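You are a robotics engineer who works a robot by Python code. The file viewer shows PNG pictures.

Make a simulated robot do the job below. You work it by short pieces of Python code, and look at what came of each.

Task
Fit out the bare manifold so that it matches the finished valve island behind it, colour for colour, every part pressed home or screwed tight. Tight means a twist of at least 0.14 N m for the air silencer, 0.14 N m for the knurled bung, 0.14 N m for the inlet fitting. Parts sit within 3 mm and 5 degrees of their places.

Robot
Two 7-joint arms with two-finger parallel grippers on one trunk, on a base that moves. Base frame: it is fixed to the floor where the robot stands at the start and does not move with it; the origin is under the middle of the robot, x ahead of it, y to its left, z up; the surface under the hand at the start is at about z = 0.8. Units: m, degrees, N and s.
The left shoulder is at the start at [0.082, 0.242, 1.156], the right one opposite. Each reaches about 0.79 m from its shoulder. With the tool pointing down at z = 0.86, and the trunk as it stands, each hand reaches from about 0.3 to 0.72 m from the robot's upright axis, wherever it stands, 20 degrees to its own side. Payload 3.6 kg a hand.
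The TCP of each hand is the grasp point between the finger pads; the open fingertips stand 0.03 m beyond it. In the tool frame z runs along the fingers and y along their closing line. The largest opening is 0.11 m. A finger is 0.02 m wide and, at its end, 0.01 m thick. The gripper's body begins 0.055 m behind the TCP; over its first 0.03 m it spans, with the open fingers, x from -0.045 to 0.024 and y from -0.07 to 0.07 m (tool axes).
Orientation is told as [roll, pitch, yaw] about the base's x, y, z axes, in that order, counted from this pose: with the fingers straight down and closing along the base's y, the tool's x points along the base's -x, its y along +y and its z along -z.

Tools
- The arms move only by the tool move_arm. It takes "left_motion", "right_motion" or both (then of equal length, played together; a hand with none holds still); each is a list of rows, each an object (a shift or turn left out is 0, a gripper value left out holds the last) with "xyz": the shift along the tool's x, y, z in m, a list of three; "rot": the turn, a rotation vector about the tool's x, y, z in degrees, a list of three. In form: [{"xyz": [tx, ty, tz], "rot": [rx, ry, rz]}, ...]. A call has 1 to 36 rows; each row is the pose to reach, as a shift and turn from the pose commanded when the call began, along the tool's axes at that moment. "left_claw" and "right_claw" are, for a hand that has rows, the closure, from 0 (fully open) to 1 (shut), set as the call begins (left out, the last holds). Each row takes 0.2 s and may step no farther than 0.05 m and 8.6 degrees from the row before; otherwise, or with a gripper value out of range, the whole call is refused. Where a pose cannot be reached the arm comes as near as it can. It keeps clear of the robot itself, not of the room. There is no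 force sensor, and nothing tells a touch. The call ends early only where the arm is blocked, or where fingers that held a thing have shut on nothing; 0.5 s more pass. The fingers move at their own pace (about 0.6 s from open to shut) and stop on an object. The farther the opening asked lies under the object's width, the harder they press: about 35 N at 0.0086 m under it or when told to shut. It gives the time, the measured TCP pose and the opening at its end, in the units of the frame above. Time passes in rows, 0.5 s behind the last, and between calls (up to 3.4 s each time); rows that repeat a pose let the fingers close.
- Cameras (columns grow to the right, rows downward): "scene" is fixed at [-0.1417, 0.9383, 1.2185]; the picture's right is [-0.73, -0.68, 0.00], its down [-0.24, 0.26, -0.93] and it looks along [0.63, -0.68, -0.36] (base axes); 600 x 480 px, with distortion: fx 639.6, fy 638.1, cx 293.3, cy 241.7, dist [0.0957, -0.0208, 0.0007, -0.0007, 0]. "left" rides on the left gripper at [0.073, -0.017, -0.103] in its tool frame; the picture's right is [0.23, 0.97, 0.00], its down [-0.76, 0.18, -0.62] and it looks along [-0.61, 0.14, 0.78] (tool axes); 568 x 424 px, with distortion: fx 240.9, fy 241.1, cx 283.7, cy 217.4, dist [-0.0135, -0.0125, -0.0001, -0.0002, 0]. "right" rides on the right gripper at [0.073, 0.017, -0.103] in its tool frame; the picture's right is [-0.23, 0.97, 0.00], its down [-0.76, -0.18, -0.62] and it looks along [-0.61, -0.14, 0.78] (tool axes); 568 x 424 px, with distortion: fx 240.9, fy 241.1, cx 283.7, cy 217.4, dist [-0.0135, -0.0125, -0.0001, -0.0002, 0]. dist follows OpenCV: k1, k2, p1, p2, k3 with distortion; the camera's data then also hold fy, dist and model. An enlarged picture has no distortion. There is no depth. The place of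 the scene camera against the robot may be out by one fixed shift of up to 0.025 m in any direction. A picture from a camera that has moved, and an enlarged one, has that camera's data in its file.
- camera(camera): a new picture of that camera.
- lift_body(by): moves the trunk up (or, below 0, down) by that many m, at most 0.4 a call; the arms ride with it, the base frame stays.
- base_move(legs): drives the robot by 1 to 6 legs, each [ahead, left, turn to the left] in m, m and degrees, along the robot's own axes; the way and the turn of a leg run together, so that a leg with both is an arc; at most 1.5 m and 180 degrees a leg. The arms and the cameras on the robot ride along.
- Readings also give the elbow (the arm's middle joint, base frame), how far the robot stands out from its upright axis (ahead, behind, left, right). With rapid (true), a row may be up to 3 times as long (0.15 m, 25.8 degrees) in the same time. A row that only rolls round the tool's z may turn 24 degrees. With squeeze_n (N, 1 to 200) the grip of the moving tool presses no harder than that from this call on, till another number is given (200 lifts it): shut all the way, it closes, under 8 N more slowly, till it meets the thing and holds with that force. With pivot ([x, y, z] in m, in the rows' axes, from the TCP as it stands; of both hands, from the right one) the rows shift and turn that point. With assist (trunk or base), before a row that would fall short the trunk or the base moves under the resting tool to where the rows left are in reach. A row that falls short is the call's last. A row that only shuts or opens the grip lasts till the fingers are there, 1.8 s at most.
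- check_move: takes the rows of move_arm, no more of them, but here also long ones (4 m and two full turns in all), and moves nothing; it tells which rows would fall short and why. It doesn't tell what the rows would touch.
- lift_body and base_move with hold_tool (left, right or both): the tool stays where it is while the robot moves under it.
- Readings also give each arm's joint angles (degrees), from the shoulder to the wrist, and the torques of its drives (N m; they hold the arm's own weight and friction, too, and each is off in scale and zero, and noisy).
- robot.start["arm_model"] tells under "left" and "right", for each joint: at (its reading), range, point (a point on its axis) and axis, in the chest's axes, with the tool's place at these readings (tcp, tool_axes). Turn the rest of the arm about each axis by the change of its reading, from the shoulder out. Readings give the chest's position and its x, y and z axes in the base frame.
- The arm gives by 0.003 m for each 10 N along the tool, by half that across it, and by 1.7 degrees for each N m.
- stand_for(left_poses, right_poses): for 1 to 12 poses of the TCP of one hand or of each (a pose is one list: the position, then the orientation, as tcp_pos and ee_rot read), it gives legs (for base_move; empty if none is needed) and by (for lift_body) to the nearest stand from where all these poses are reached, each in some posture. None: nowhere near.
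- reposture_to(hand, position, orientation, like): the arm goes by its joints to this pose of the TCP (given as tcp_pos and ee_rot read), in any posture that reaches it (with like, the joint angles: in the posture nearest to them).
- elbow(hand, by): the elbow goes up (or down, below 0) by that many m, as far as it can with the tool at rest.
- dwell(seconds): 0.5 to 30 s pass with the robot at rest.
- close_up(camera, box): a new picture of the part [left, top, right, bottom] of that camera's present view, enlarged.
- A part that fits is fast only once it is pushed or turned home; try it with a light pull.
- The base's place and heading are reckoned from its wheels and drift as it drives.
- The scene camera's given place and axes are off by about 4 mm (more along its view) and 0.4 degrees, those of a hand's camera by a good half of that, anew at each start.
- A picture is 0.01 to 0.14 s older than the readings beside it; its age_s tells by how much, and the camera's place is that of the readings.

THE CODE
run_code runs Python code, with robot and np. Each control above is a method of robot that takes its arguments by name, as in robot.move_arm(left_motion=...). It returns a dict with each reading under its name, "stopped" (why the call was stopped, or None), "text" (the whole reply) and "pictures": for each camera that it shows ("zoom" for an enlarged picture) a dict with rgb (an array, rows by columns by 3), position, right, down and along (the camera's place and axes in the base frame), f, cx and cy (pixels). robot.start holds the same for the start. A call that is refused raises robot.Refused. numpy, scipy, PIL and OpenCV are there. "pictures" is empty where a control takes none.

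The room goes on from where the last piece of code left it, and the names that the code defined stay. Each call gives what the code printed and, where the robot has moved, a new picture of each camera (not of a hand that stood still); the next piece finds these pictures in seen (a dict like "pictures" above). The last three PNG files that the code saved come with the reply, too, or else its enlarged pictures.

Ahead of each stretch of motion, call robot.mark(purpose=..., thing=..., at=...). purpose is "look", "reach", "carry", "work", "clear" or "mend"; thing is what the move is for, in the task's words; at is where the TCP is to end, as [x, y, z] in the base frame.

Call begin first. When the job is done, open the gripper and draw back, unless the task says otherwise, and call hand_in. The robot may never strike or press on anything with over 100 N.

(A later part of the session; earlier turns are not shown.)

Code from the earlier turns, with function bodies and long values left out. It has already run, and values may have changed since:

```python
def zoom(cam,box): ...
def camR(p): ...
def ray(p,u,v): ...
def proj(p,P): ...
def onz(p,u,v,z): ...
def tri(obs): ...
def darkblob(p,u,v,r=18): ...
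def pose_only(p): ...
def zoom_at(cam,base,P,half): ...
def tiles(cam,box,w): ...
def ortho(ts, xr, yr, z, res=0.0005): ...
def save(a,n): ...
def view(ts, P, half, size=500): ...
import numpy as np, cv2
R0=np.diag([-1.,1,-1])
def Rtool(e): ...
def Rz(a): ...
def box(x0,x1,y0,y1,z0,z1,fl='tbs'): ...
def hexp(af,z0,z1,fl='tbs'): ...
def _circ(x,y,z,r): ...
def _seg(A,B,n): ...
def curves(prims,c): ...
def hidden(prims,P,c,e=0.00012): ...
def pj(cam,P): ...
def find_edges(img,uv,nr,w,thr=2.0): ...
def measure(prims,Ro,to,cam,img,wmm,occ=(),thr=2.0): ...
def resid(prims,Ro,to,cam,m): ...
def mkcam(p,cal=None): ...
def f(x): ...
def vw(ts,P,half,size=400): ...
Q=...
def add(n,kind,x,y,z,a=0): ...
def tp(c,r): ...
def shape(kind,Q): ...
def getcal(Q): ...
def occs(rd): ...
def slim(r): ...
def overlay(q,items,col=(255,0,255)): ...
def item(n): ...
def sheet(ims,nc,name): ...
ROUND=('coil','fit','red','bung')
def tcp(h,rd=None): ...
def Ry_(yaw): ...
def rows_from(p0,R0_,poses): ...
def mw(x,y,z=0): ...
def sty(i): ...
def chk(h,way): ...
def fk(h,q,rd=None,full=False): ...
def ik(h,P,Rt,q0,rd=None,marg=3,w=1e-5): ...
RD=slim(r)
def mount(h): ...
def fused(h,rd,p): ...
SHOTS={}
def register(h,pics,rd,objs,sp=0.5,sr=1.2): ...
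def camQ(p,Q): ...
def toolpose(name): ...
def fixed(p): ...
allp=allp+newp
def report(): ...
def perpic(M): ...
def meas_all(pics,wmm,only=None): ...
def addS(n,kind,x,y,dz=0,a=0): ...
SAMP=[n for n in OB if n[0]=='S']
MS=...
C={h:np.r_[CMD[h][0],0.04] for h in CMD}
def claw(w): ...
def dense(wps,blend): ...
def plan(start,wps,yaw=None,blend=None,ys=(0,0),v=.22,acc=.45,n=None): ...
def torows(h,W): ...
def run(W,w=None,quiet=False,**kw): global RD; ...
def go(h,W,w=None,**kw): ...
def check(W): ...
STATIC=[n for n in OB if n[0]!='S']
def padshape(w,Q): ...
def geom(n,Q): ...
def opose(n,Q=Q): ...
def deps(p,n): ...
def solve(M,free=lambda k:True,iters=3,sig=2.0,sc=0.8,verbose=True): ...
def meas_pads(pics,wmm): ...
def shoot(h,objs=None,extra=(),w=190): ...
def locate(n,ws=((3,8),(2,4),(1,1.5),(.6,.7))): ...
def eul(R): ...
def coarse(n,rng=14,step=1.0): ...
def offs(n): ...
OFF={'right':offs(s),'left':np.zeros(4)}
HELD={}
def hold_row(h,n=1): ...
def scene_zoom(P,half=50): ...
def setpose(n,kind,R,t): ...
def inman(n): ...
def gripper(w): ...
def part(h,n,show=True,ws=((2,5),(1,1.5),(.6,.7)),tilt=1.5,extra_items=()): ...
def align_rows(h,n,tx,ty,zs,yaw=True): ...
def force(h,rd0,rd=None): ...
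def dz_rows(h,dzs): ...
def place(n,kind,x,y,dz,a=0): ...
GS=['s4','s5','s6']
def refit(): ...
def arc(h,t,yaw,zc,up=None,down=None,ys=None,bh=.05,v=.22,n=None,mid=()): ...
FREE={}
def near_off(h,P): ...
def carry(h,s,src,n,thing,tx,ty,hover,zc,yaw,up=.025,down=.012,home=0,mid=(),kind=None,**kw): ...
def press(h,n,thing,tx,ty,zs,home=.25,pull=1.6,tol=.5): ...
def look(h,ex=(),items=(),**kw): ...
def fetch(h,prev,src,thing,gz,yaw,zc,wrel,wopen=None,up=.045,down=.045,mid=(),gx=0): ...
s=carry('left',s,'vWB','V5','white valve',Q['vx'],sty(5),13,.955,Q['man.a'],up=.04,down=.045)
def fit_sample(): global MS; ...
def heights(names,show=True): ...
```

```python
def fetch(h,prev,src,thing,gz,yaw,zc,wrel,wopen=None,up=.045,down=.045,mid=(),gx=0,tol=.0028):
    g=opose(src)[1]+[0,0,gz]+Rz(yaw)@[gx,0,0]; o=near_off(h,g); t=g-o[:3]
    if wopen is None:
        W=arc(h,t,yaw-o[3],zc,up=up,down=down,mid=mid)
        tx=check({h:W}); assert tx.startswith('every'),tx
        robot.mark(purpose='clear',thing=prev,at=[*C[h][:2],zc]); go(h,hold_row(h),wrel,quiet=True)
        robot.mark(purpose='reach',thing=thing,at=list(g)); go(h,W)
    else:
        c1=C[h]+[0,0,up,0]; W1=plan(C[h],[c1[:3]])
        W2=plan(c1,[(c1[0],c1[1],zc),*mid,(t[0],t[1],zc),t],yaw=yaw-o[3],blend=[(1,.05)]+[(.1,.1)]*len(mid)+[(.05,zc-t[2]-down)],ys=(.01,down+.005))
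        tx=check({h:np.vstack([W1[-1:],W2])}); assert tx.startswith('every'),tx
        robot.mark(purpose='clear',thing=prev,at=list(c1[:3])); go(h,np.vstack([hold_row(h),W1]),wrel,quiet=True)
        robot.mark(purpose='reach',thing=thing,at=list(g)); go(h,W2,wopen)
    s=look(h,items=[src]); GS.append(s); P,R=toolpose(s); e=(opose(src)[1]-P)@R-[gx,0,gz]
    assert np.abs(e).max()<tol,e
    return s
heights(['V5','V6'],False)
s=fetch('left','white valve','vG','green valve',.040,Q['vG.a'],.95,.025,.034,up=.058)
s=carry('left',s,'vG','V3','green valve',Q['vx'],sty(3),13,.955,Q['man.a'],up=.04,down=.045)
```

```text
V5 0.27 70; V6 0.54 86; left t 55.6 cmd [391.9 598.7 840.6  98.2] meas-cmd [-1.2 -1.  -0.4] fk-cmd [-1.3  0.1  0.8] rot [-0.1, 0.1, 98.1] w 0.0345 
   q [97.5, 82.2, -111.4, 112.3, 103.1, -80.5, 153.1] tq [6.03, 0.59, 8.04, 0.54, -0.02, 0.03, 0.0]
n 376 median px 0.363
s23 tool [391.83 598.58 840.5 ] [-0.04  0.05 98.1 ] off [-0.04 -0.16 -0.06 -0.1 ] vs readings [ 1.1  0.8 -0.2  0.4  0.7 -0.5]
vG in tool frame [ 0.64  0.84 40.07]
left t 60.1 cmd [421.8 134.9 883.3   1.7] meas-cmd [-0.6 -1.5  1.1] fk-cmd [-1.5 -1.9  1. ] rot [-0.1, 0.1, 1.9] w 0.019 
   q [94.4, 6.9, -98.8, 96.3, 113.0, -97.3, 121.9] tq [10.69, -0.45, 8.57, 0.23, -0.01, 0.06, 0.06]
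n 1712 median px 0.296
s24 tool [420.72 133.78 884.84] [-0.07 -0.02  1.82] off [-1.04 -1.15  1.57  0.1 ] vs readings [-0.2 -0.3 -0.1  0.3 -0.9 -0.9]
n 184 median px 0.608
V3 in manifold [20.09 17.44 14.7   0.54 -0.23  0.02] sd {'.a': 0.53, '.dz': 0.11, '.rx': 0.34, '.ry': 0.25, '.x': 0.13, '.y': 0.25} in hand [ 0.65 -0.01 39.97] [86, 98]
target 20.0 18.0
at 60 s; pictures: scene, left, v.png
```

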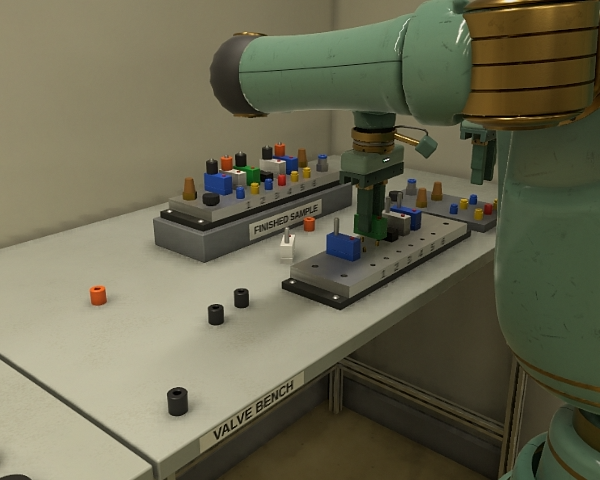

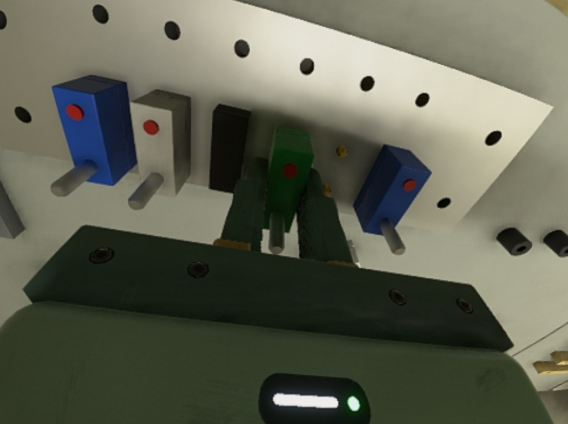

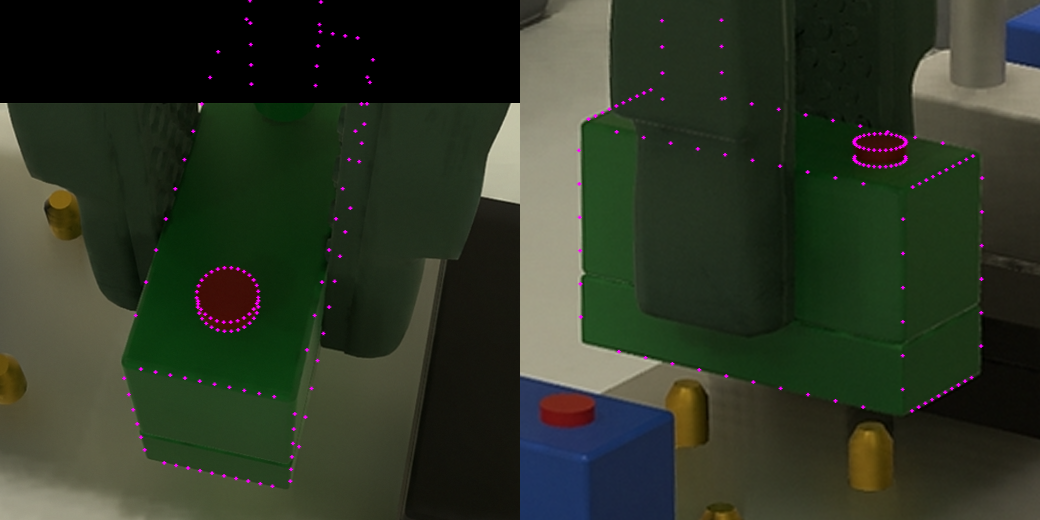

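```python
Q['V3.a']=eul(toolpose(s)[1])[2]
assert press('left','V3','green valve',Q['vx'],sty(3),[12,9.5,7,4,1,-2,-5,-7.5])
s=fetch('left','green valve','vWA','second white valve',.040,Q['vWA.a']-180,.94,.026,.034,up=.058,down=.05)
```

```text
force [-2.   1.4 20.7]
n 1452 median px 0.302
s25 tool [420.64 134.25 870.36] [-0.12  0.05  1.32] off [-1.02 -1.24  9.3  -0.12] vs readings [ 0.3  0.6  0.7  0.3 -0.  -0.4]
n 169 median px 0.544
V3 in manifold [19.94 17.84  0.37  0.14 -0.39  0.1 ] sd {'.a': 0.57, '.dz': 0.13, '.rx': 0.33, '.ry': 0.28, '.x': 0.14, '.y': 0.25} in hand [ 0.68 -0.05 39.83] [83, 86]
pull force [-0.4 -0.  -2.4]
n 1453 median px 0.319
s26 tool [420.65 134.19 870.37] [-0.02  0.05  1.32] off [-1.01 -1.3  -0.02 -0.12] vs readings [ 0.3  0.6  0.7  0.2  0.  -0.4]
n 167 median px 0.621
V3 in manifold [19.95 17.81  0.35  0.07 -0.32  0.08] sd {'.a': 0.55, '.dz': 0.13, '.rx': 0.33, '.ry': 0.27, '.x': 0.13, '.y': 0.24} in hand [ 0.68 -0.09 39.85] [82, 85]
holds -0.02
left t 67.0 cmd [527.3 216.9 839.9 -52.8] meas-cmd [-0.6 -0.4  0.5] fk-cmd [-1.4 -0.3 -0.6] rot [0.1, 0.0, -53.0] w 0.0341 
   q [80.1, 14.8, -84.1, 78.9, 104.2, -105.3, 44.0] tq [11.97, -0.96, 7.79, 1.64, -0.02, 0.03, 0.02]
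n 558 median px 0.376
s27 tool [526.48 215.9  840.21] [  0.12  -0.06 -52.97] off [-0.86 -0.97  0.34 -0.19] vs readings [-0.4 -0.2  0.4 -0.1 -0.8  0.2]
vWA in tool frame [ 0.2  -0.24 39.77]
at 67 s; pictures: scene, left, v.png
```

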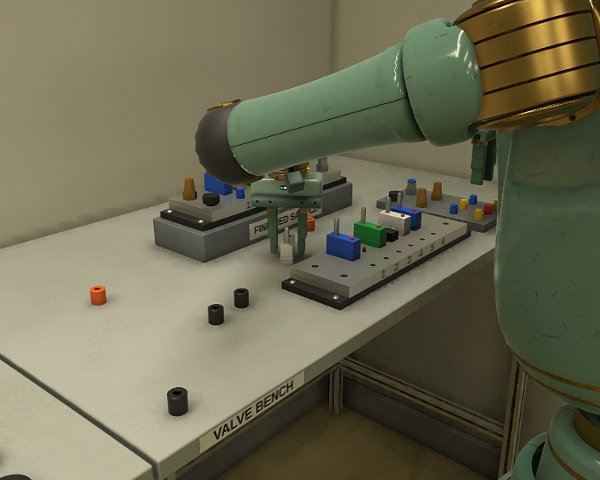

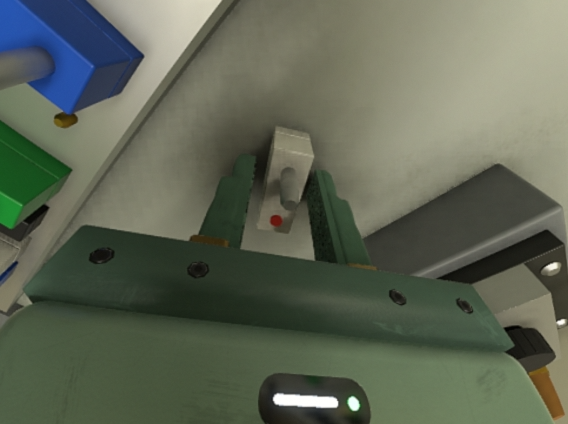

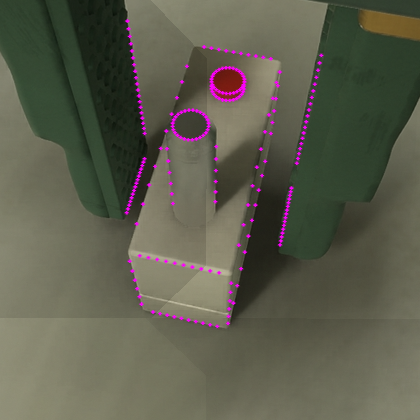

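```python
s=carry('left',s,'vWA','V2','second white valve',Q['vx'],sty(2),13,.955,Q['man.a']-180,up=.035,down=.047)
```

```text
left t 72.1 cmd [ 419.8  171.3  881.9 -178.5] meas-cmd [-0.8  0.4 -0.8] fk-cmd [-1.   0.5 -0.9] rot [0.0, -0.3, -178.4] w 0.019 
   q [68.0, 11.3, -70.3, 102.3, 112.6, -136.7, -45.7] tq [10.16, -1.93, 7.4, 2.62, -0.04, 0.0, 0.06]
n 1192 median px 0.272
s28 tool [419.64 171.54 881.92] [   0.11   -0.36 -178.35] off [-0.21  0.28  0.07  0.12] vs readings [ 1.2  0.6  0.4 -1.6  0.4  1.9]
n 165 median px 0.439
V2 in manifold [20.83 55.35 12.06  0.35  0.12  0.28] sd {'.a': 0.38, '.dz': 0.09, '.rx': 0.18, '.ry': 0.15, '.x': 0.14, '.y': 0.16} in hand [ 0.42 -0.16 39.68] [82, 83]
target 20.0 54.0
at 72 s; pictures: scene, left, v.png
```

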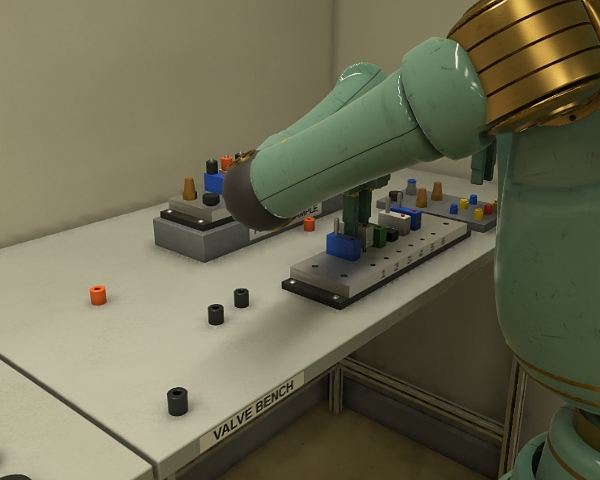

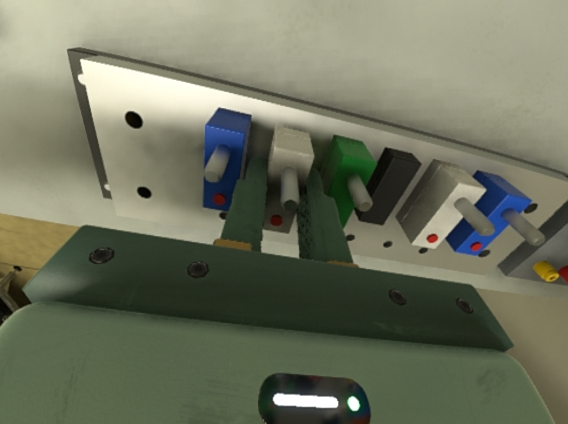

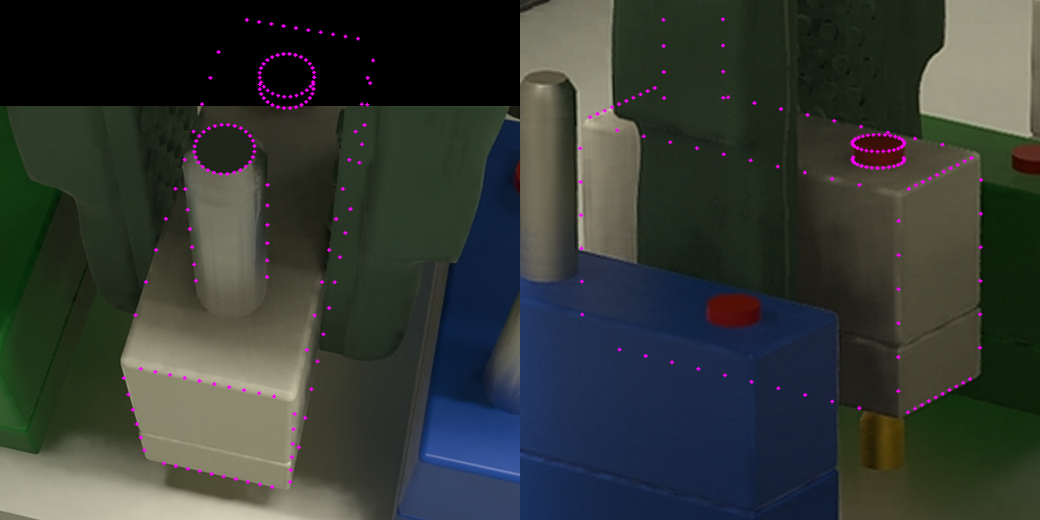

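```python
print(RD['left_elbow'])
Q['V2.a']=eul(toolpose(s)[1])[2]+180
assert press('left','V2','second white valve',Q['vx'],sty(2),[11,9.5,7,4,1,-2,-5,-7.5])
refit()
```

```text
[0.3497, 0.4417, 0.9998]
force [-0.5  2.9 15.7]
n 1052 median px 0.318
s29 tool [418.81 170.07 870.28] [  -0.02   -0.07 -178.37] off [-0.25  0.2   7.99  0.22] vs readings [ 0.4  1.2  0.5 -1.9  1.   0.5]
n 155 median px 0.419
V2 in manifold [20.12 53.96  0.34  0.51  0.28 -0.03] sd {'.a': 0.39, '.dz': 0.1, '.rx': 0.18, '.ry': 0.16, '.x': 0.15, '.y': 0.16} in hand [ 0.38 -0.12 39.78] [82, 73]
pull force [ 1.2  1.  -5.9]
n 1046 median px 0.321
s30 tool [418.78 170.09 870.31] [  -0.01   -0.06 -178.37] off [-0.27  0.22 -1.51  0.22] vs readings [ 0.4  1.3  0.5 -2.   0.9  0.5]
n 156 median px 0.419
V2 in manifold [20.1  53.89  0.33  0.61  0.21 -0.05] sd {'.a': 0.4, '.dz': 0.1, '.rx': 0.18, '.ry': 0.16, '.x': 0.15, '.y': 0.17} in hand [ 0.38 -0.02 39.8 ] [83, 73]
holds -0.0
n 36333 median px 0.185
{'man.x': np.float64(400.3), 'man.y': np.float64(115.55), 'man.a': np.float64(1.59), 'zm': np.float64(830.2), 'zt': np.float64(800.48), 'pw': np.float64(19.61), 'pdl': np.float64(1.52), 'ptip': np.float64(30.0), 'px': np.float64(0.14)} [0.5783 0.9978 4.3888 2.4237 2.2828 4.0895] [-1.0412  2.4102  0.6428  0.6598 -0.1809 -2.2934]
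s4 right [   0.515    0.016    0.912 -154.28 ] off [-1.63 -2.47  0.93 -0.11] tilt [-0.24 -0.13] [-0.1 -0.8 -0.3  0.   0.6  0.2]
s5 right [   0.521    0.013    0.839 -154.314] off [-1.35 -0.98 -0.11 -0.07] tilt [-0.27 -0.16] [ 0.1 -1.2  0.1 -0.3  0.8  0.3]
s6 right [0.419 0.207 0.88  1.652] off [-0.77  0.2   1.31  0.07] tilt [-0.11  0.28] [-0.7 -0.3 -0.2  0.6 -0.7 -0.3]
s10 right [ 0.526 -0.046  0.839  4.124] off [ 0.05 -1.55  0.19  0.03] tilt [-0.13  0.01] [ 0.8 -0.4  0.4 -1.  -0.2  0.2]
s11 right [0.425 0.028 0.882 1.649] off [-1.44  0.08  1.26  0.15] tilt [-0.26  0.04] [-0.5  0.4 -1.1  0.6  1.1  0.7]
s14 left [ 0.543  0.348  0.868 -8.881] off [-1.44 -0.64  0.3  -0.09] tilt [ 0.02 -0.14] [ 0.   0.  -0.1 -0.9  0.  -0.4]
s15 left [ 0.544  0.349  0.834 -8.794] off [-1.92 -1.2   0.83 -0.2 ] tilt [ 0.01 -0.06] [-0.9  1.1  0.7 -0.8 -0.4  0.7]
s16 left [0.422 0.099 0.877 1.738] off [-1.67 -0.58 -0.15 -0.21] tilt [-0.08 -0.19] [-0.4 -0.1  0.1 -1.5  0.6  0.7]
s19 left [0.615 0.437 0.84  7.135] off [-0.05 -0.98 -1.39 -0.08] tilt [0.17 0.24] [ 0.5  0.4 -0.3  0.1  0.  -0.2]
s20 left [0.425 0.063 0.881 1.752] off [ 0.61 -1.45  0.27 -0.07] tilt [-0.08  0.03] [ 0.3  0.4 -0.1  0.2 -0.6 -0.6]
s23 left [ 0.392  0.599  0.841 98.198] off [-0.72 -0.24 -0.07 -0.09] tilt [-0.04  0.05] [ 0.5  0.7 -0.3  0.4  0.6 -0.3]
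s24 left [0.422 0.135 0.883 1.72 ] off [-1.08 -1.28  1.47  0.1 ] tilt [-0.08  0.03] [-0.2 -0.4 -0.2  0.1 -0.1 -1. ]
s27 left [  0.527   0.217   0.84  -52.782] off [-0.98 -1.12  0.27 -0.17] tilt [ 0.09 -0.05] [-0.5 -0.4  0.3 -0.2 -0.2  0.4]
s28 left [   0.42     0.171    0.882 -178.477] off [-0.55 -0.13  0.12  0.08] tilt [ 0.04 -0.31] [ 0.8  0.2  0.5 -0.4 -0.3  1.2]
at 75 s; pictures: scene, left, v.png
```

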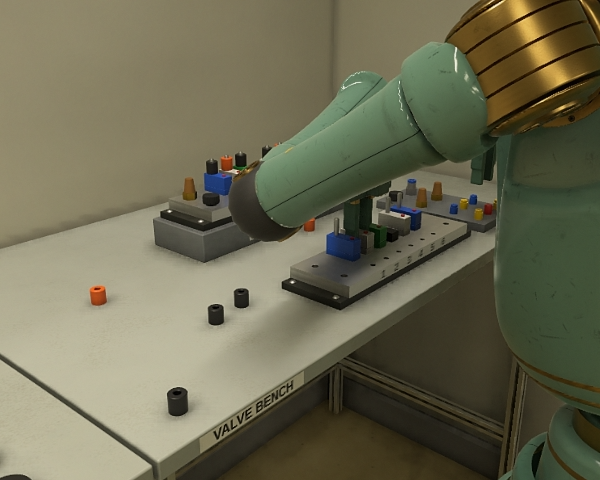

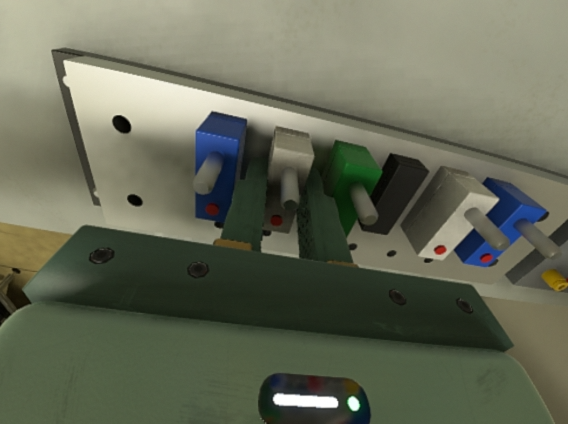

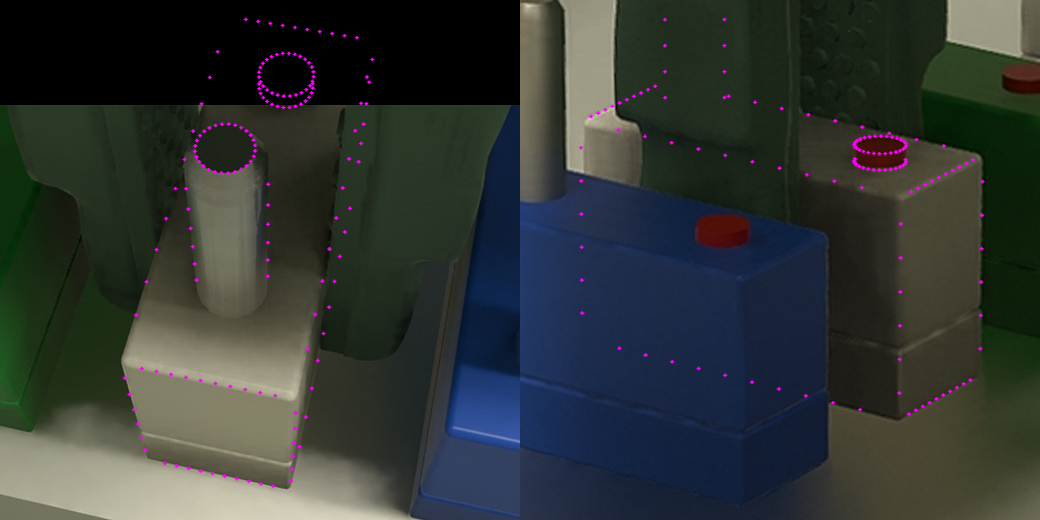

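```python
YC=Q['man.a']-90; CX=Q['vx']+Q['stx']
s=fetch('left','second white valve','cA','black coil',.0355,YC,.945,.025,.032,up=.058,down=.03)
print(RD['left_elbow'])
s=carry('left',s,'cA','C5','black coil',CX,sty(5),64.5,.95,YC,up=.03,down=.004,home=32)
```

```text
left t 80.1 cmd [455.4 389.7 835.6 -88.3] meas-cmd [-1.2  1.5  0.5] fk-cmd [-0.2  0.8  1.7] rot [-0.2, 0.1, -88.4] w 0.0317 
   q [65.1, 47.0, -70.0, 109.0, 102.5, -111.5, 5.5] tq [9.29, 2.26, 7.87, 2.06, 0.01, -0.01, 0.04]
n 282 median px 0.322
s31 tool [455.11 389.86 836.81] [ -0.14   0.06 -88.44] off [-0.29  0.13  1.17 -0.15] vs readings [ 0.  -0.  -0.3 -0.  -0.  -0. ]
cA in tool frame [-1.04 -1.02 36.33]
[0.2807, 0.6211, 1.033]
left t 83.5 cmd [436.2  64.6 930.7 -88.3] meas-cmd [ 0.  -2.2 -0. ] fk-cmd [-0.6 -2.   1.5] rot [-0.2, 0.1, -88.4] w 0.0199 
   q [87.4, -6.5, -82.1, 80.0, 116.9, -119.6, 37.1] tq [10.71, -1.54, 8.15, 1.15, -0.03, 0.04, 0.04]
n 1052 median px 0.372
s32 tool [436.11  62.65 931.65] [ -0.21   0.03 -88.45] off [-0.06 -1.98  0.94 -0.12] vs readings [ 0.4  1.   1.6 -0.   0.2 -1. ]
n 118 median px 0.415
C5 in manifold [ 33.99 -54.06  65.47  -1.61  -0.65   0.68] sd {'.dz': 0.16, '.rx': 0.54, '.ry': 0.59, '.x': 0.2, '.y': 0.2} in hand [-0.21 -0.21 35.98] [64, 54]
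target 34.01 -54.0
at 83 s; pictures: scene, left, v.png
```

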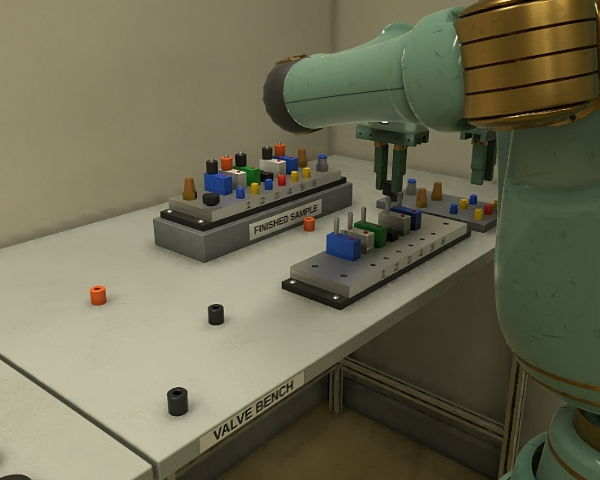

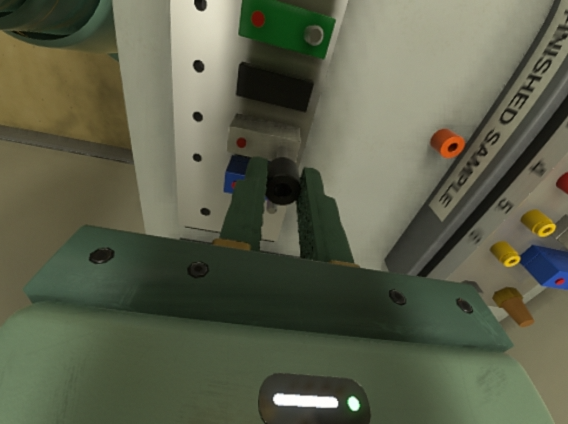

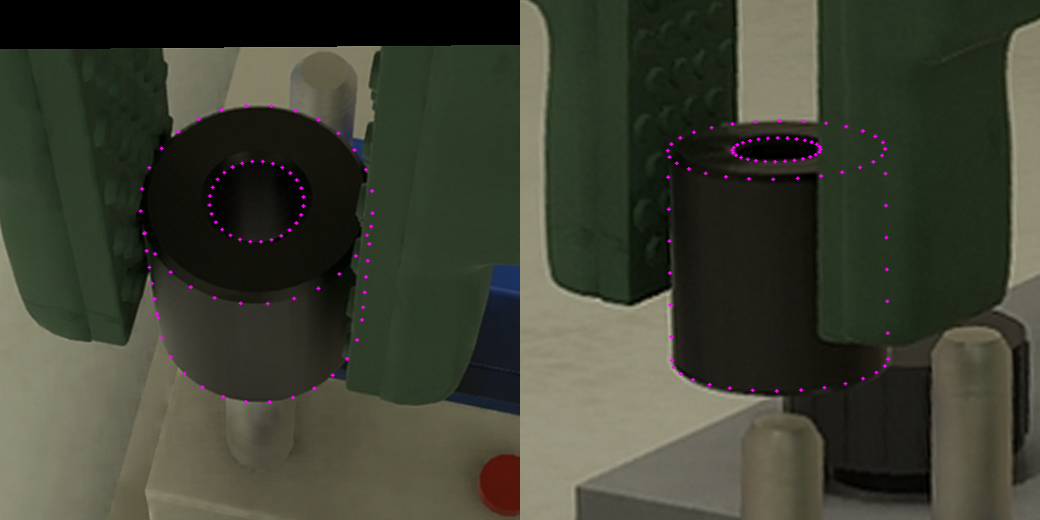

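```python
_part=part
def part(h,n,**kw):
    kind,Rh,th=HELD[h]
    if kind in ROUND and 'tilt' not in kw:
        HELD[h]=(kind,R0.T.copy(),th); kw['tilt']=.3
    return _part(h,n,**kw)
def start_on(h,n,tx,ty,zs):
    go(h,align_rows(h,n,tx,ty,zs,yaw=False),quiet=True); print('force',force(h,FREE[h]).round(1)); return part(h,n)
s=start_on('left','C5',CX-.1,sty(5)-.1,[62,58,54,50])
```

```text
force [ 0.9 -0.2  0.2]
n 1011 median px 0.328
s33 tool [435.41  63.2  916.14] [ -0.14   0.01 -88.44] off [-0.68 -1.39  0.91 -0.11] vs readings [ 0.1  1.3  0.2 -0.8  0.4 -0.5]
n 109 median px 0.585
C5 in manifold [ 33.46 -53.47  49.74 -90.03  -0.09   0.19] sd {'.dz': 0.16, '.rx': 0.27, '.ry': 0.28, '.x': 0.14, '.y': 0.16} in hand [-0.17 -0.1  36.21] [53, 56]
at 85 s; pictures: scene, left, v.png
```

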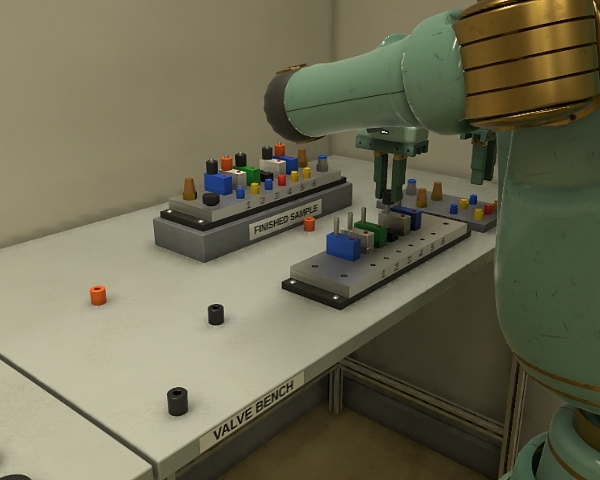

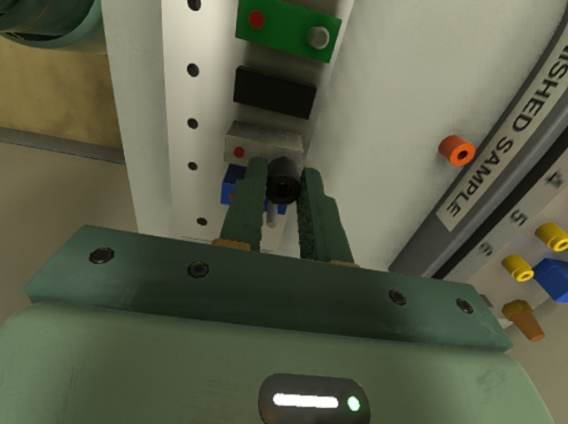

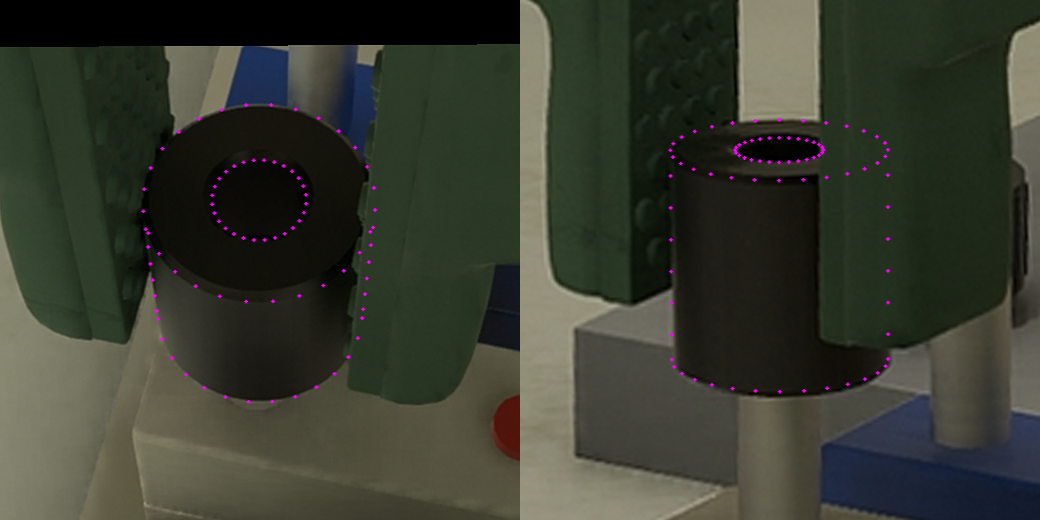

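```python
ZC=[46,41,37,33.5,30.5,27.5,25.3]
press('left','C5','black coil',CX-.1,sty(5),ZC,home=32.35)
```

```text
force [ 0.4  0.4 15.8]
n 1038 median px 0.272
s34 tool [435.87  63.29 899.12] [  0.15  -0.13 -88.49] off [-0.69 -0.79  8.33 -0.16] vs readings [ 0.4  1.3 -0.5 -0.   0.2  0.4]
n 86 median px 0.517
C5 in manifold [ 34.23 -53.59  32.54 -90.08  -0.21  -0.15] sd {'.dz': 0.19, '.rx': 0.27, '.ry': 0.27, '.x': 0.14, '.y': 0.17} in hand [-0.28  0.03 36.39] [44, 42]
pull force [ 0.4 -0.9 -0.9]
n 1036 median px 0.271
s35 tool [435.88  63.44 900.34] [ -0.13   0.02 -88.46] off [-0.68 -0.64  0.56 -0.12] vs readings [ 0.2  0.2 -0.5  0.2 -0.7 -1.6]
n 89 median px 0.579
C5 in manifold [ 34.14 -53.5   33.49 -90.04  -0.05   0.15] sd {'.dz': 0.19, '.rx': 0.27, '.ry': 0.28, '.x': 0.14, '.y': 0.18} in hand [-0.44  0.1  36.65] [47, 42]
MOVED 0.95
at 87 s; pictures: scene, left, v.png
```

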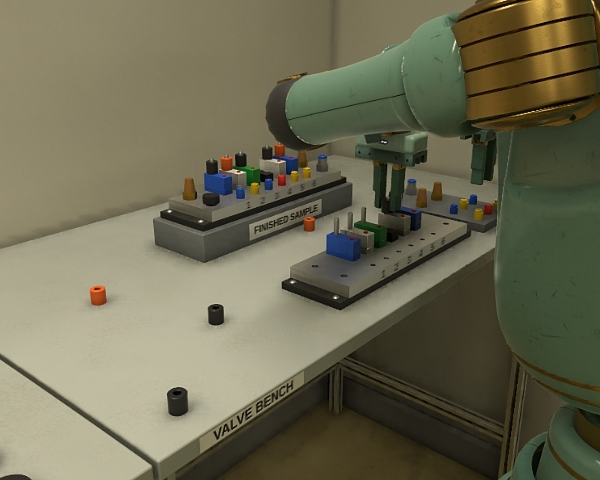

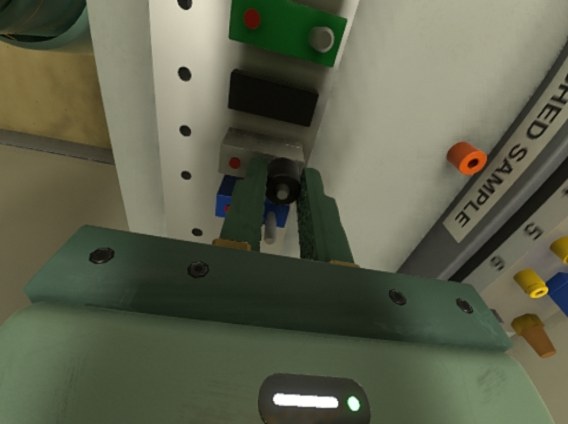

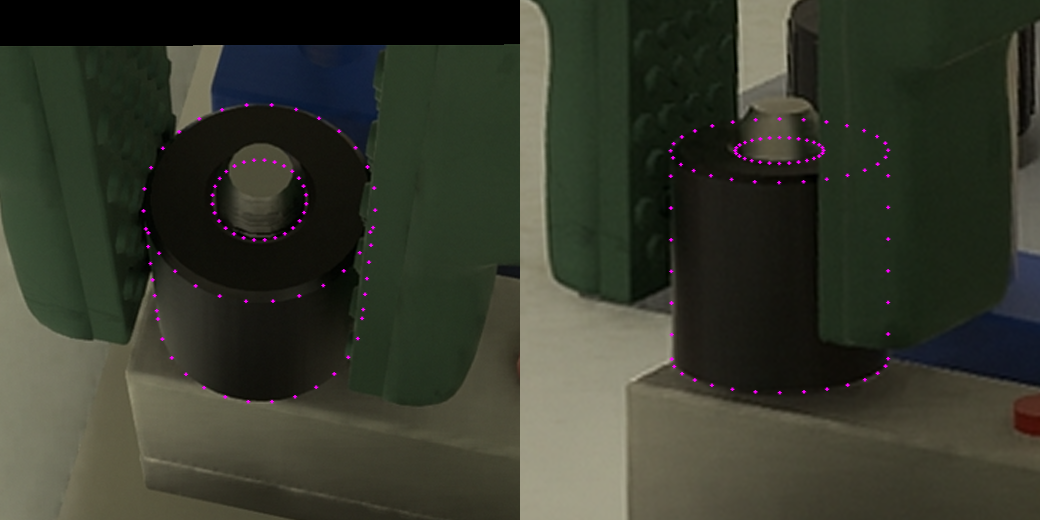

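```python
robot.mark(purpose='mend',thing='black coil',at=list(C['left'][:3]+[0,0,.028]))
s=start_on('left','C5',CX,sty(5),[38,46,54,60,61.5]); FREE['left']=RD; FREE['leftoff']=OFF['left'].copy()
def stem(s,n):
    keep={k:Q[k] for k in Q if k.startswith(n+'.')}
    pics=[dict(p,objs=list(STATIC),occ=SHOTS[s]['pics'][0].get('occ',[])) for p in SHOTS[s]['pics']+[SHOTS[s]['scene']]]
    for w,sc in((1,1.5),(.6,.7)): solve(meas_all(pics,w,only=[n]),free=lambda k:k in(n+'.x',n+'.y',n+'.dz',n+'.a'),sc=sc,verbose=False)
    print(n,inman(n).round(2)); Q.update(keep)
stem(s,'V5')
```

```text
force [ 0.5 -0.7 -0.9]
n 1034 median px 0.434
s36 tool [435.96  62.64 929.  ] [ -0.18  -0.05 -88.48] off [-0.48 -0.94  1.22 -0.14] vs readings [ 0.1  0.6  0.6 -0.8 -1.2 -1. ]
n 116 median px 0.482
C5 in manifold [ 34.03 -54.21  62.44 -90.07  -0.16   0.21] sd {'.dz': 0.17, '.rx': 0.27, '.ry': 0.27, '.x': 0.13, '.y': 0.16} in hand [-0.3  -0.04 36.36] [63, 53]
V5 [ 20.01 -53.89   0.31   0.41  -0.     0.  ]
at 88 s; pictures: scene, left, v.png
```

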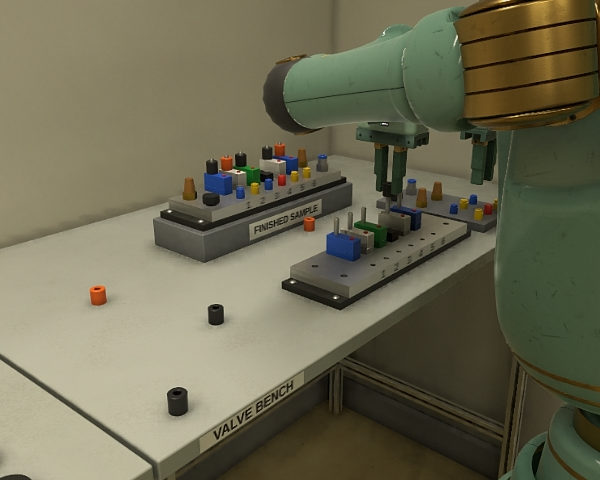

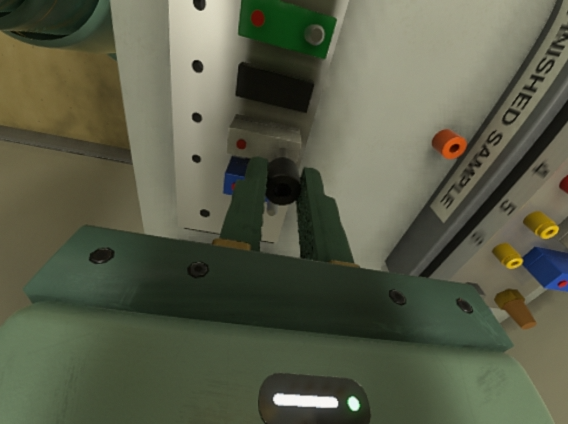

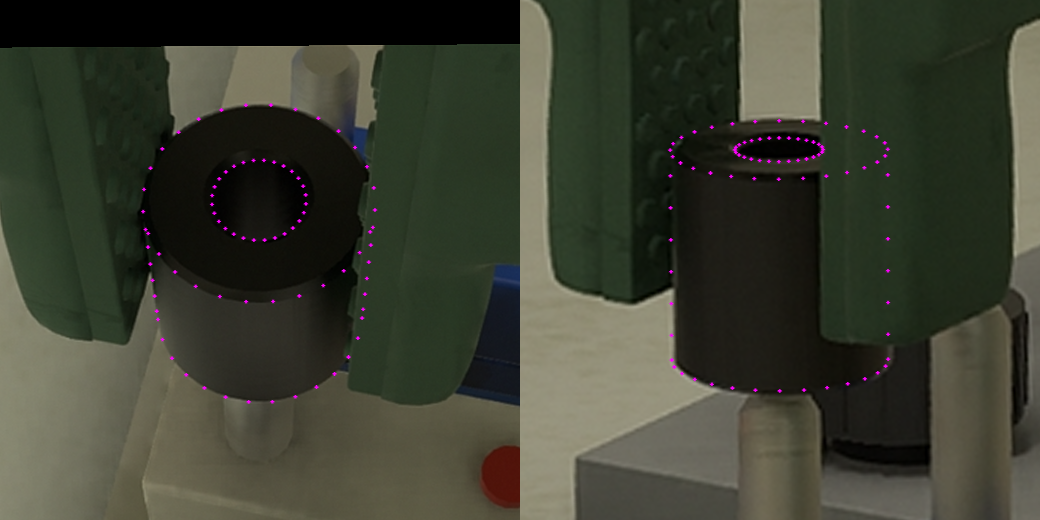

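```python
robot.mark(purpose='work',thing='black coil',at=list(mw(CX,sty(5),32.3+36.3)))
s=start_on('left','C5',CX,sty(5)+.1,[61,59,57,55,53])
s=start_on('left','C5',CX,sty(5)+.1,[50,47,44,41,38])
```

```text
force [-0.4  0.7  0.2]
n 997 median px 0.37
s37 tool [436.04  62.68 918.77] [ -0.23  -0.04 -88.48] off [-0.38 -1.22  0.43 -0.15] vs readings [-0.2  0.8  0.3 -1.  -0.5 -0.3]
n 111 median px 0.702
C5 in manifold [ 33.95 -53.86  52.75 -90.07  -0.15   0.26] sd {'.dz': 0.18, '.rx': 0.27, '.ry': 0.28, '.x': 0.14, '.y': 0.17} in hand [ 0.01 -0.16 35.82] [60, 51]
force [-0.9  0.9  0.7]
n 975 median px 0.309
s38 tool [436.37  63.22 904.94] [ -0.24   0.   -88.46] off [-0.11 -0.63  1.35 -0.12] vs readings [ 0.8  0.5 -0.2 -1.3 -0.9 -1.1]
n 114 median px 0.524
C5 in manifold [ 34.42 -53.56  38.46 -90.05  -0.1    0.24] sd {'.dz': 0.17, '.rx': 0.27, '.ry': 0.28, '.x': 0.13, '.y': 0.16} in hand [-0.26 -0.03 36.28] [59, 55]
at 91 s; pictures: scene, left, v.png
```

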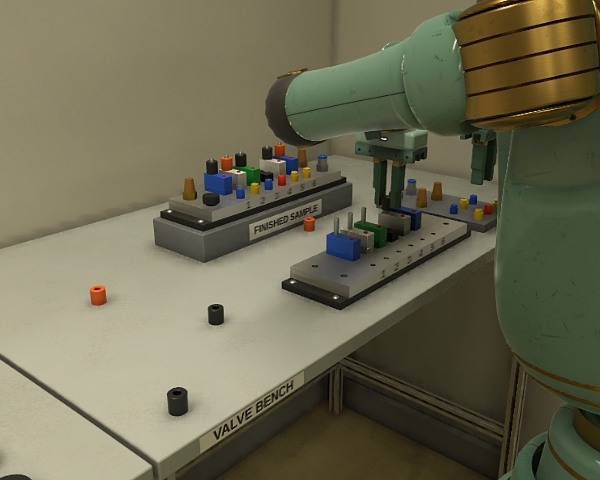

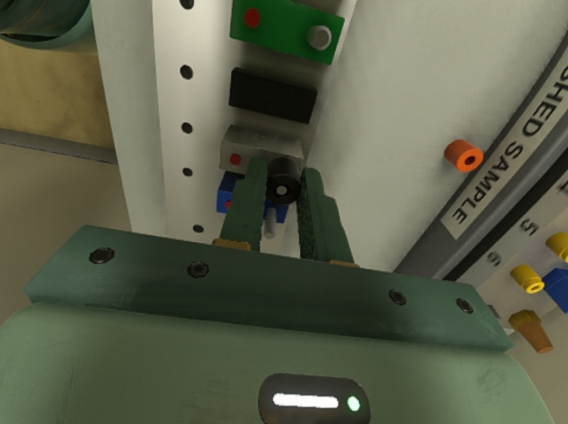

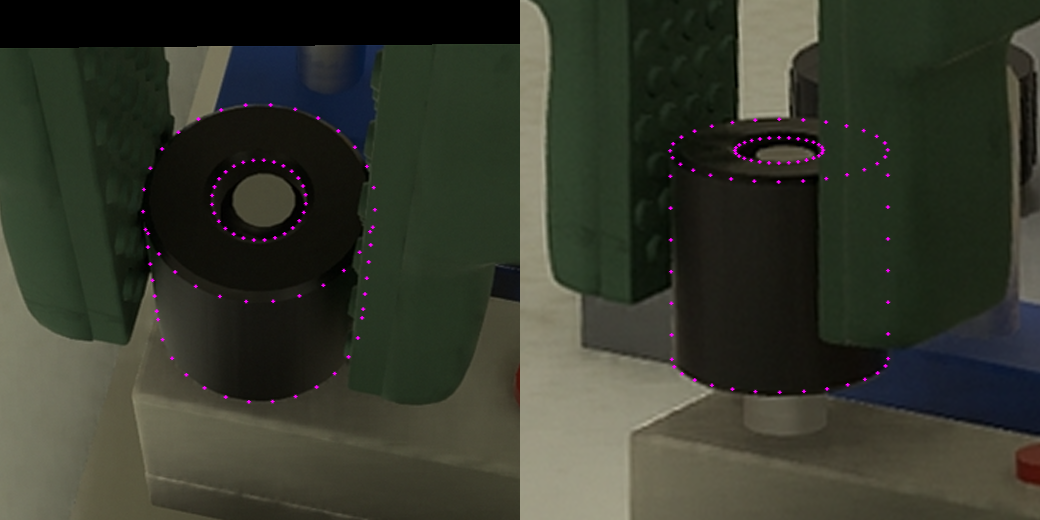

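```python
s=start_on('left','C5',CX,sty(5),[37,35.5,34])
FREE['leftoff']=OFF['left'].copy() if abs(OFF['left'][2]-.001)<.0008 else FREE['leftoff']
press('left','C5','black coil',CX,sty(5),[33,31.5,29.5,27.5,25.5,23.5,22.5],home=32.35)
```

```text
force [-0.2  1.4  1.3]
n 1017 median px 0.332
s39 tool [436.08  62.61 899.8 ] [ -0.15  -0.01 -88.43] off [ 0.   -0.8   0.67 -0.09] vs readings [-0.1  0.9  0.8 -2.6 -0.5 -0.5]
n 70 median px 0.507
C5 in manifold [ 34.21 -54.16  33.34 -90.02  -0.1    0.15] sd {'.dz': 0.19, '.rx': 0.28, '.ry': 0.28, '.x': 0.15, '.y': 0.18} in hand [-0.24  0.   36.27] [37, 33]
force [ 0.3  2.3 25.8]
n 1014 median px 0.264
s40 tool [435.35  62.85 899.01] [  0.15  -0.11 -88.5 ] off [-0.52 -0.72 10.71 -0.17] vs readings [ 0.2  0.4  0.4 -1.2 -0.2  0.8]
n 73 median px 0.588
C5 in manifold [ 33.68 -54.06  32.37 -90.09  -0.18  -0.16] sd {'.dz': 0.21, '.rx': 0.28, '.ry': 0.28, '.x': 0.15, '.y': 0.18} in hand [-0.34  0.01 36.45] [38, 35]
pull force [ 0.7 -0.4 -0. ]
n 1010 median px 0.252
s41 tool [435.61  63.15 900.44] [ -0.14  -0.04 -88.45] off [-0.26 -0.42  0.5  -0.12] vs readings [-0.5  1.1  0.4 -0.3 -0.6 -0.4]
n 85 median px 0.561
C5 in manifold [ 33.8  -53.67  33.9  -90.04  -0.1    0.14] sd {'.dz': 0.19, '.rx': 0.27, '.ry': 0.28, '.x': 0.14, '.y': 0.17} in hand [-0.29  0.04 36.34] [44, 41]
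MOVED 1.54
at 94 s; pictures: scene, left, v.png
```

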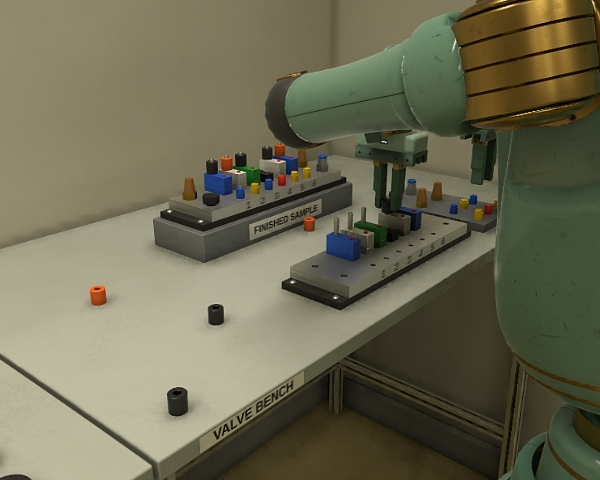

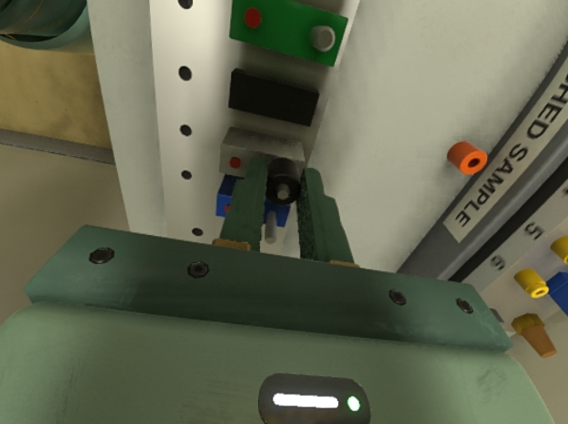

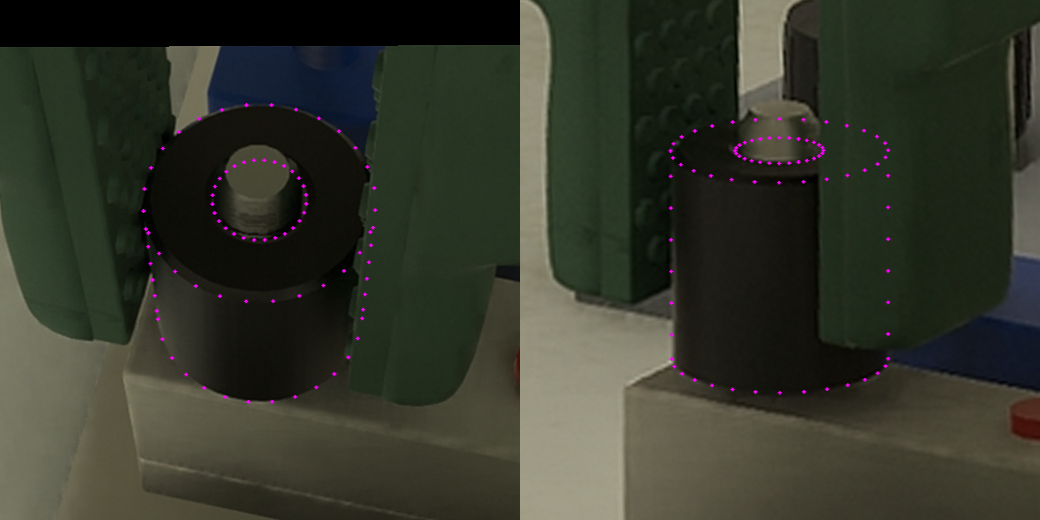

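```python
go('left',align_rows('left','C5',CX,sty(5),[32.3,30.8],yaw=False),quiet=True)
place('C5','coil',CX,sty(5),32.35)
s=fetch('left','black coil','cB','second black coil',.0355,YC,.945,.031,up=.03,down=.03)
heights(['C5'],False)
s=carry('left',s,'cB','C3','second black coil',CX,sty(3),64,.955,YC,up=.03,down=.01,home=32)
```

```text
left t 99.3 cmd [443.2 445.8 835.1 -88.3] meas-cmd [-0.3 -1.2 -0.3] fk-cmd [-0.  -0.5  1.5] rot [-0.3, 0.1, -88.5] w 0.0308 
   q [61.7, 55.9, -66.8, 111.4, 102.1, -107.8, -2.5] tq [8.19, 3.83, 7.77, 2.03, -0.04, 0.05, 0.0]
n 173 median px 0.256
s42 tool [443.67 444.31 835.16] [ -0.22   0.15 -88.5 ] off [ 0.46 -1.51  0.05 -0.23] vs readings [ 0.8  0.6  0.9  0.5 -0.6  0.1]
cB in tool frame [ 1.29 -0.82 34.68]
C5 32.39 57; left t 102.8 cmd [434.6 134.2 928.2 -88.4] meas-cmd [-0.9 -0.4 -0. ] fk-cmd [-1.6 -0.5  2.4] rot [-0.3, 0.1, -88.5] w 0.0197 
   q [86.8, 6.7, -82.0, 94.8, 118.8, -120.4, 39.1] tq [10.9, -0.67, 8.64, 1.08, -0.04, 0.02, 0.05]
n 1231 median px 0.287
s43 tool [433.94 133.13 929.68] [ -0.19  -0.02 -88.53] off [-0.66 -1.1   1.47 -0.14] vs readings [ 0.3 -0.   0.8 -1.4 -0.8 -0.2]
n 113 median px 0.501
C3 in manifold [ 33.88  17.89  65.17 -90.12  -0.1    0.18] sd {'.dz': 0.17, '.rx': 0.27, '.ry': 0.27, '.x': 0.13, '.y': 0.16} in hand [ 1.26 -0.13 34.32] [62, 51]
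target 34.01 18.0
at 103 s; pictures: scene, left, v.png
```

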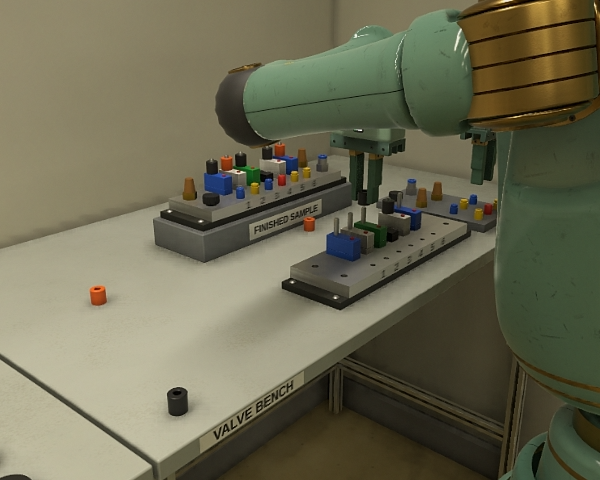

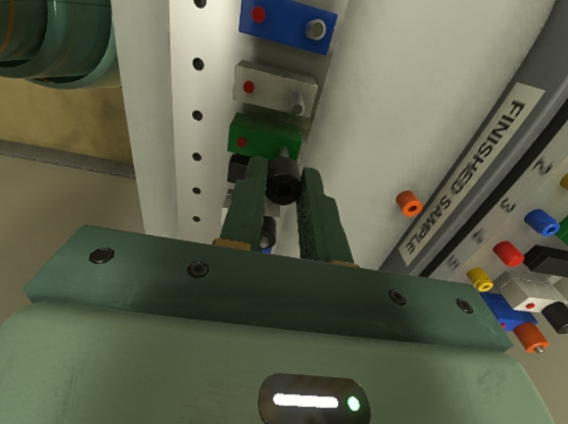

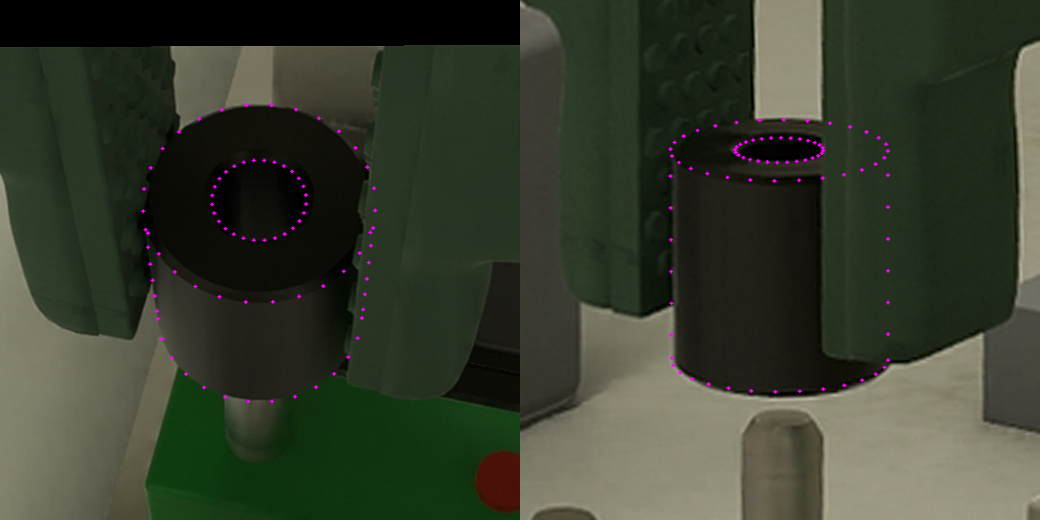

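```python
s=start_on('left','C3',CX+.15,sty(3)-.15,[62,58,54,50])
assert inman('C3')[2]<52.5
ok=press('left','C3','second black coil',CX,sty(3),ZC,home=32.35)
```

```text
force [-0.7  0.3  0.3]
n 1243 median px 0.291
s44 tool [434.41 133.43 914.41] [ -0.29  -0.02 -88.53] off [-0.48 -0.76  1.36 -0.14] vs readings [-0.3  0.   0.9 -1.6  0.1 -0.3]
n 103 median px 0.6
C3 in manifold [ 34.27  18.24  50.   -90.12  -0.1    0.26] sd {'.dz': 0.18, '.rx': 0.27, '.ry': 0.28, '.x': 0.15, '.y': 0.18} in hand [ 1.32 -0.15 34.21] [52, 51]
force [-1.3  3.  21.9]
n 1376 median px 0.303
s45 tool [434.26 133.08 897.1 ] [ -0.11   0.   -88.59] off [-0.37 -0.87  8.75 -0.2 ] vs readings [-0.6  0.3  0.5 -1.9  0.5  0.2]
n 63 median px 0.457
C3 in manifold [ 34.38  17.59  32.27 -90.18  -0.04   0.08] sd {'.dz': 0.21, '.rx': 0.28, '.ry': 0.28, '.x': 0.16, '.y': 0.19} in hand [ 1.01  0.01 34.63] [35, 28]
pull force [ 1.1  0.2 -0.2]
n 1370 median px 0.288
s46 tool [433.86 133.13 897.27] [ -0.21  -0.06 -88.46] off [-0.76 -0.82  0.04 -0.07] vs readings [-0.5  0.4  0.5 -1.7  0.7  0.5]
n 62 median px 0.321
C3 in manifold [ 34.    17.55  32.29 -90.05  -0.11   0.2 ] sd {'.dz': 0.21, '.rx': 0.28, '.ry': 0.28, '.x': 0.15, '.y': 0.19} in hand [ 0.94  0.09 34.78] [34, 28]
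holds 0.02
at 107 s; pictures: scene, left, v.png
```

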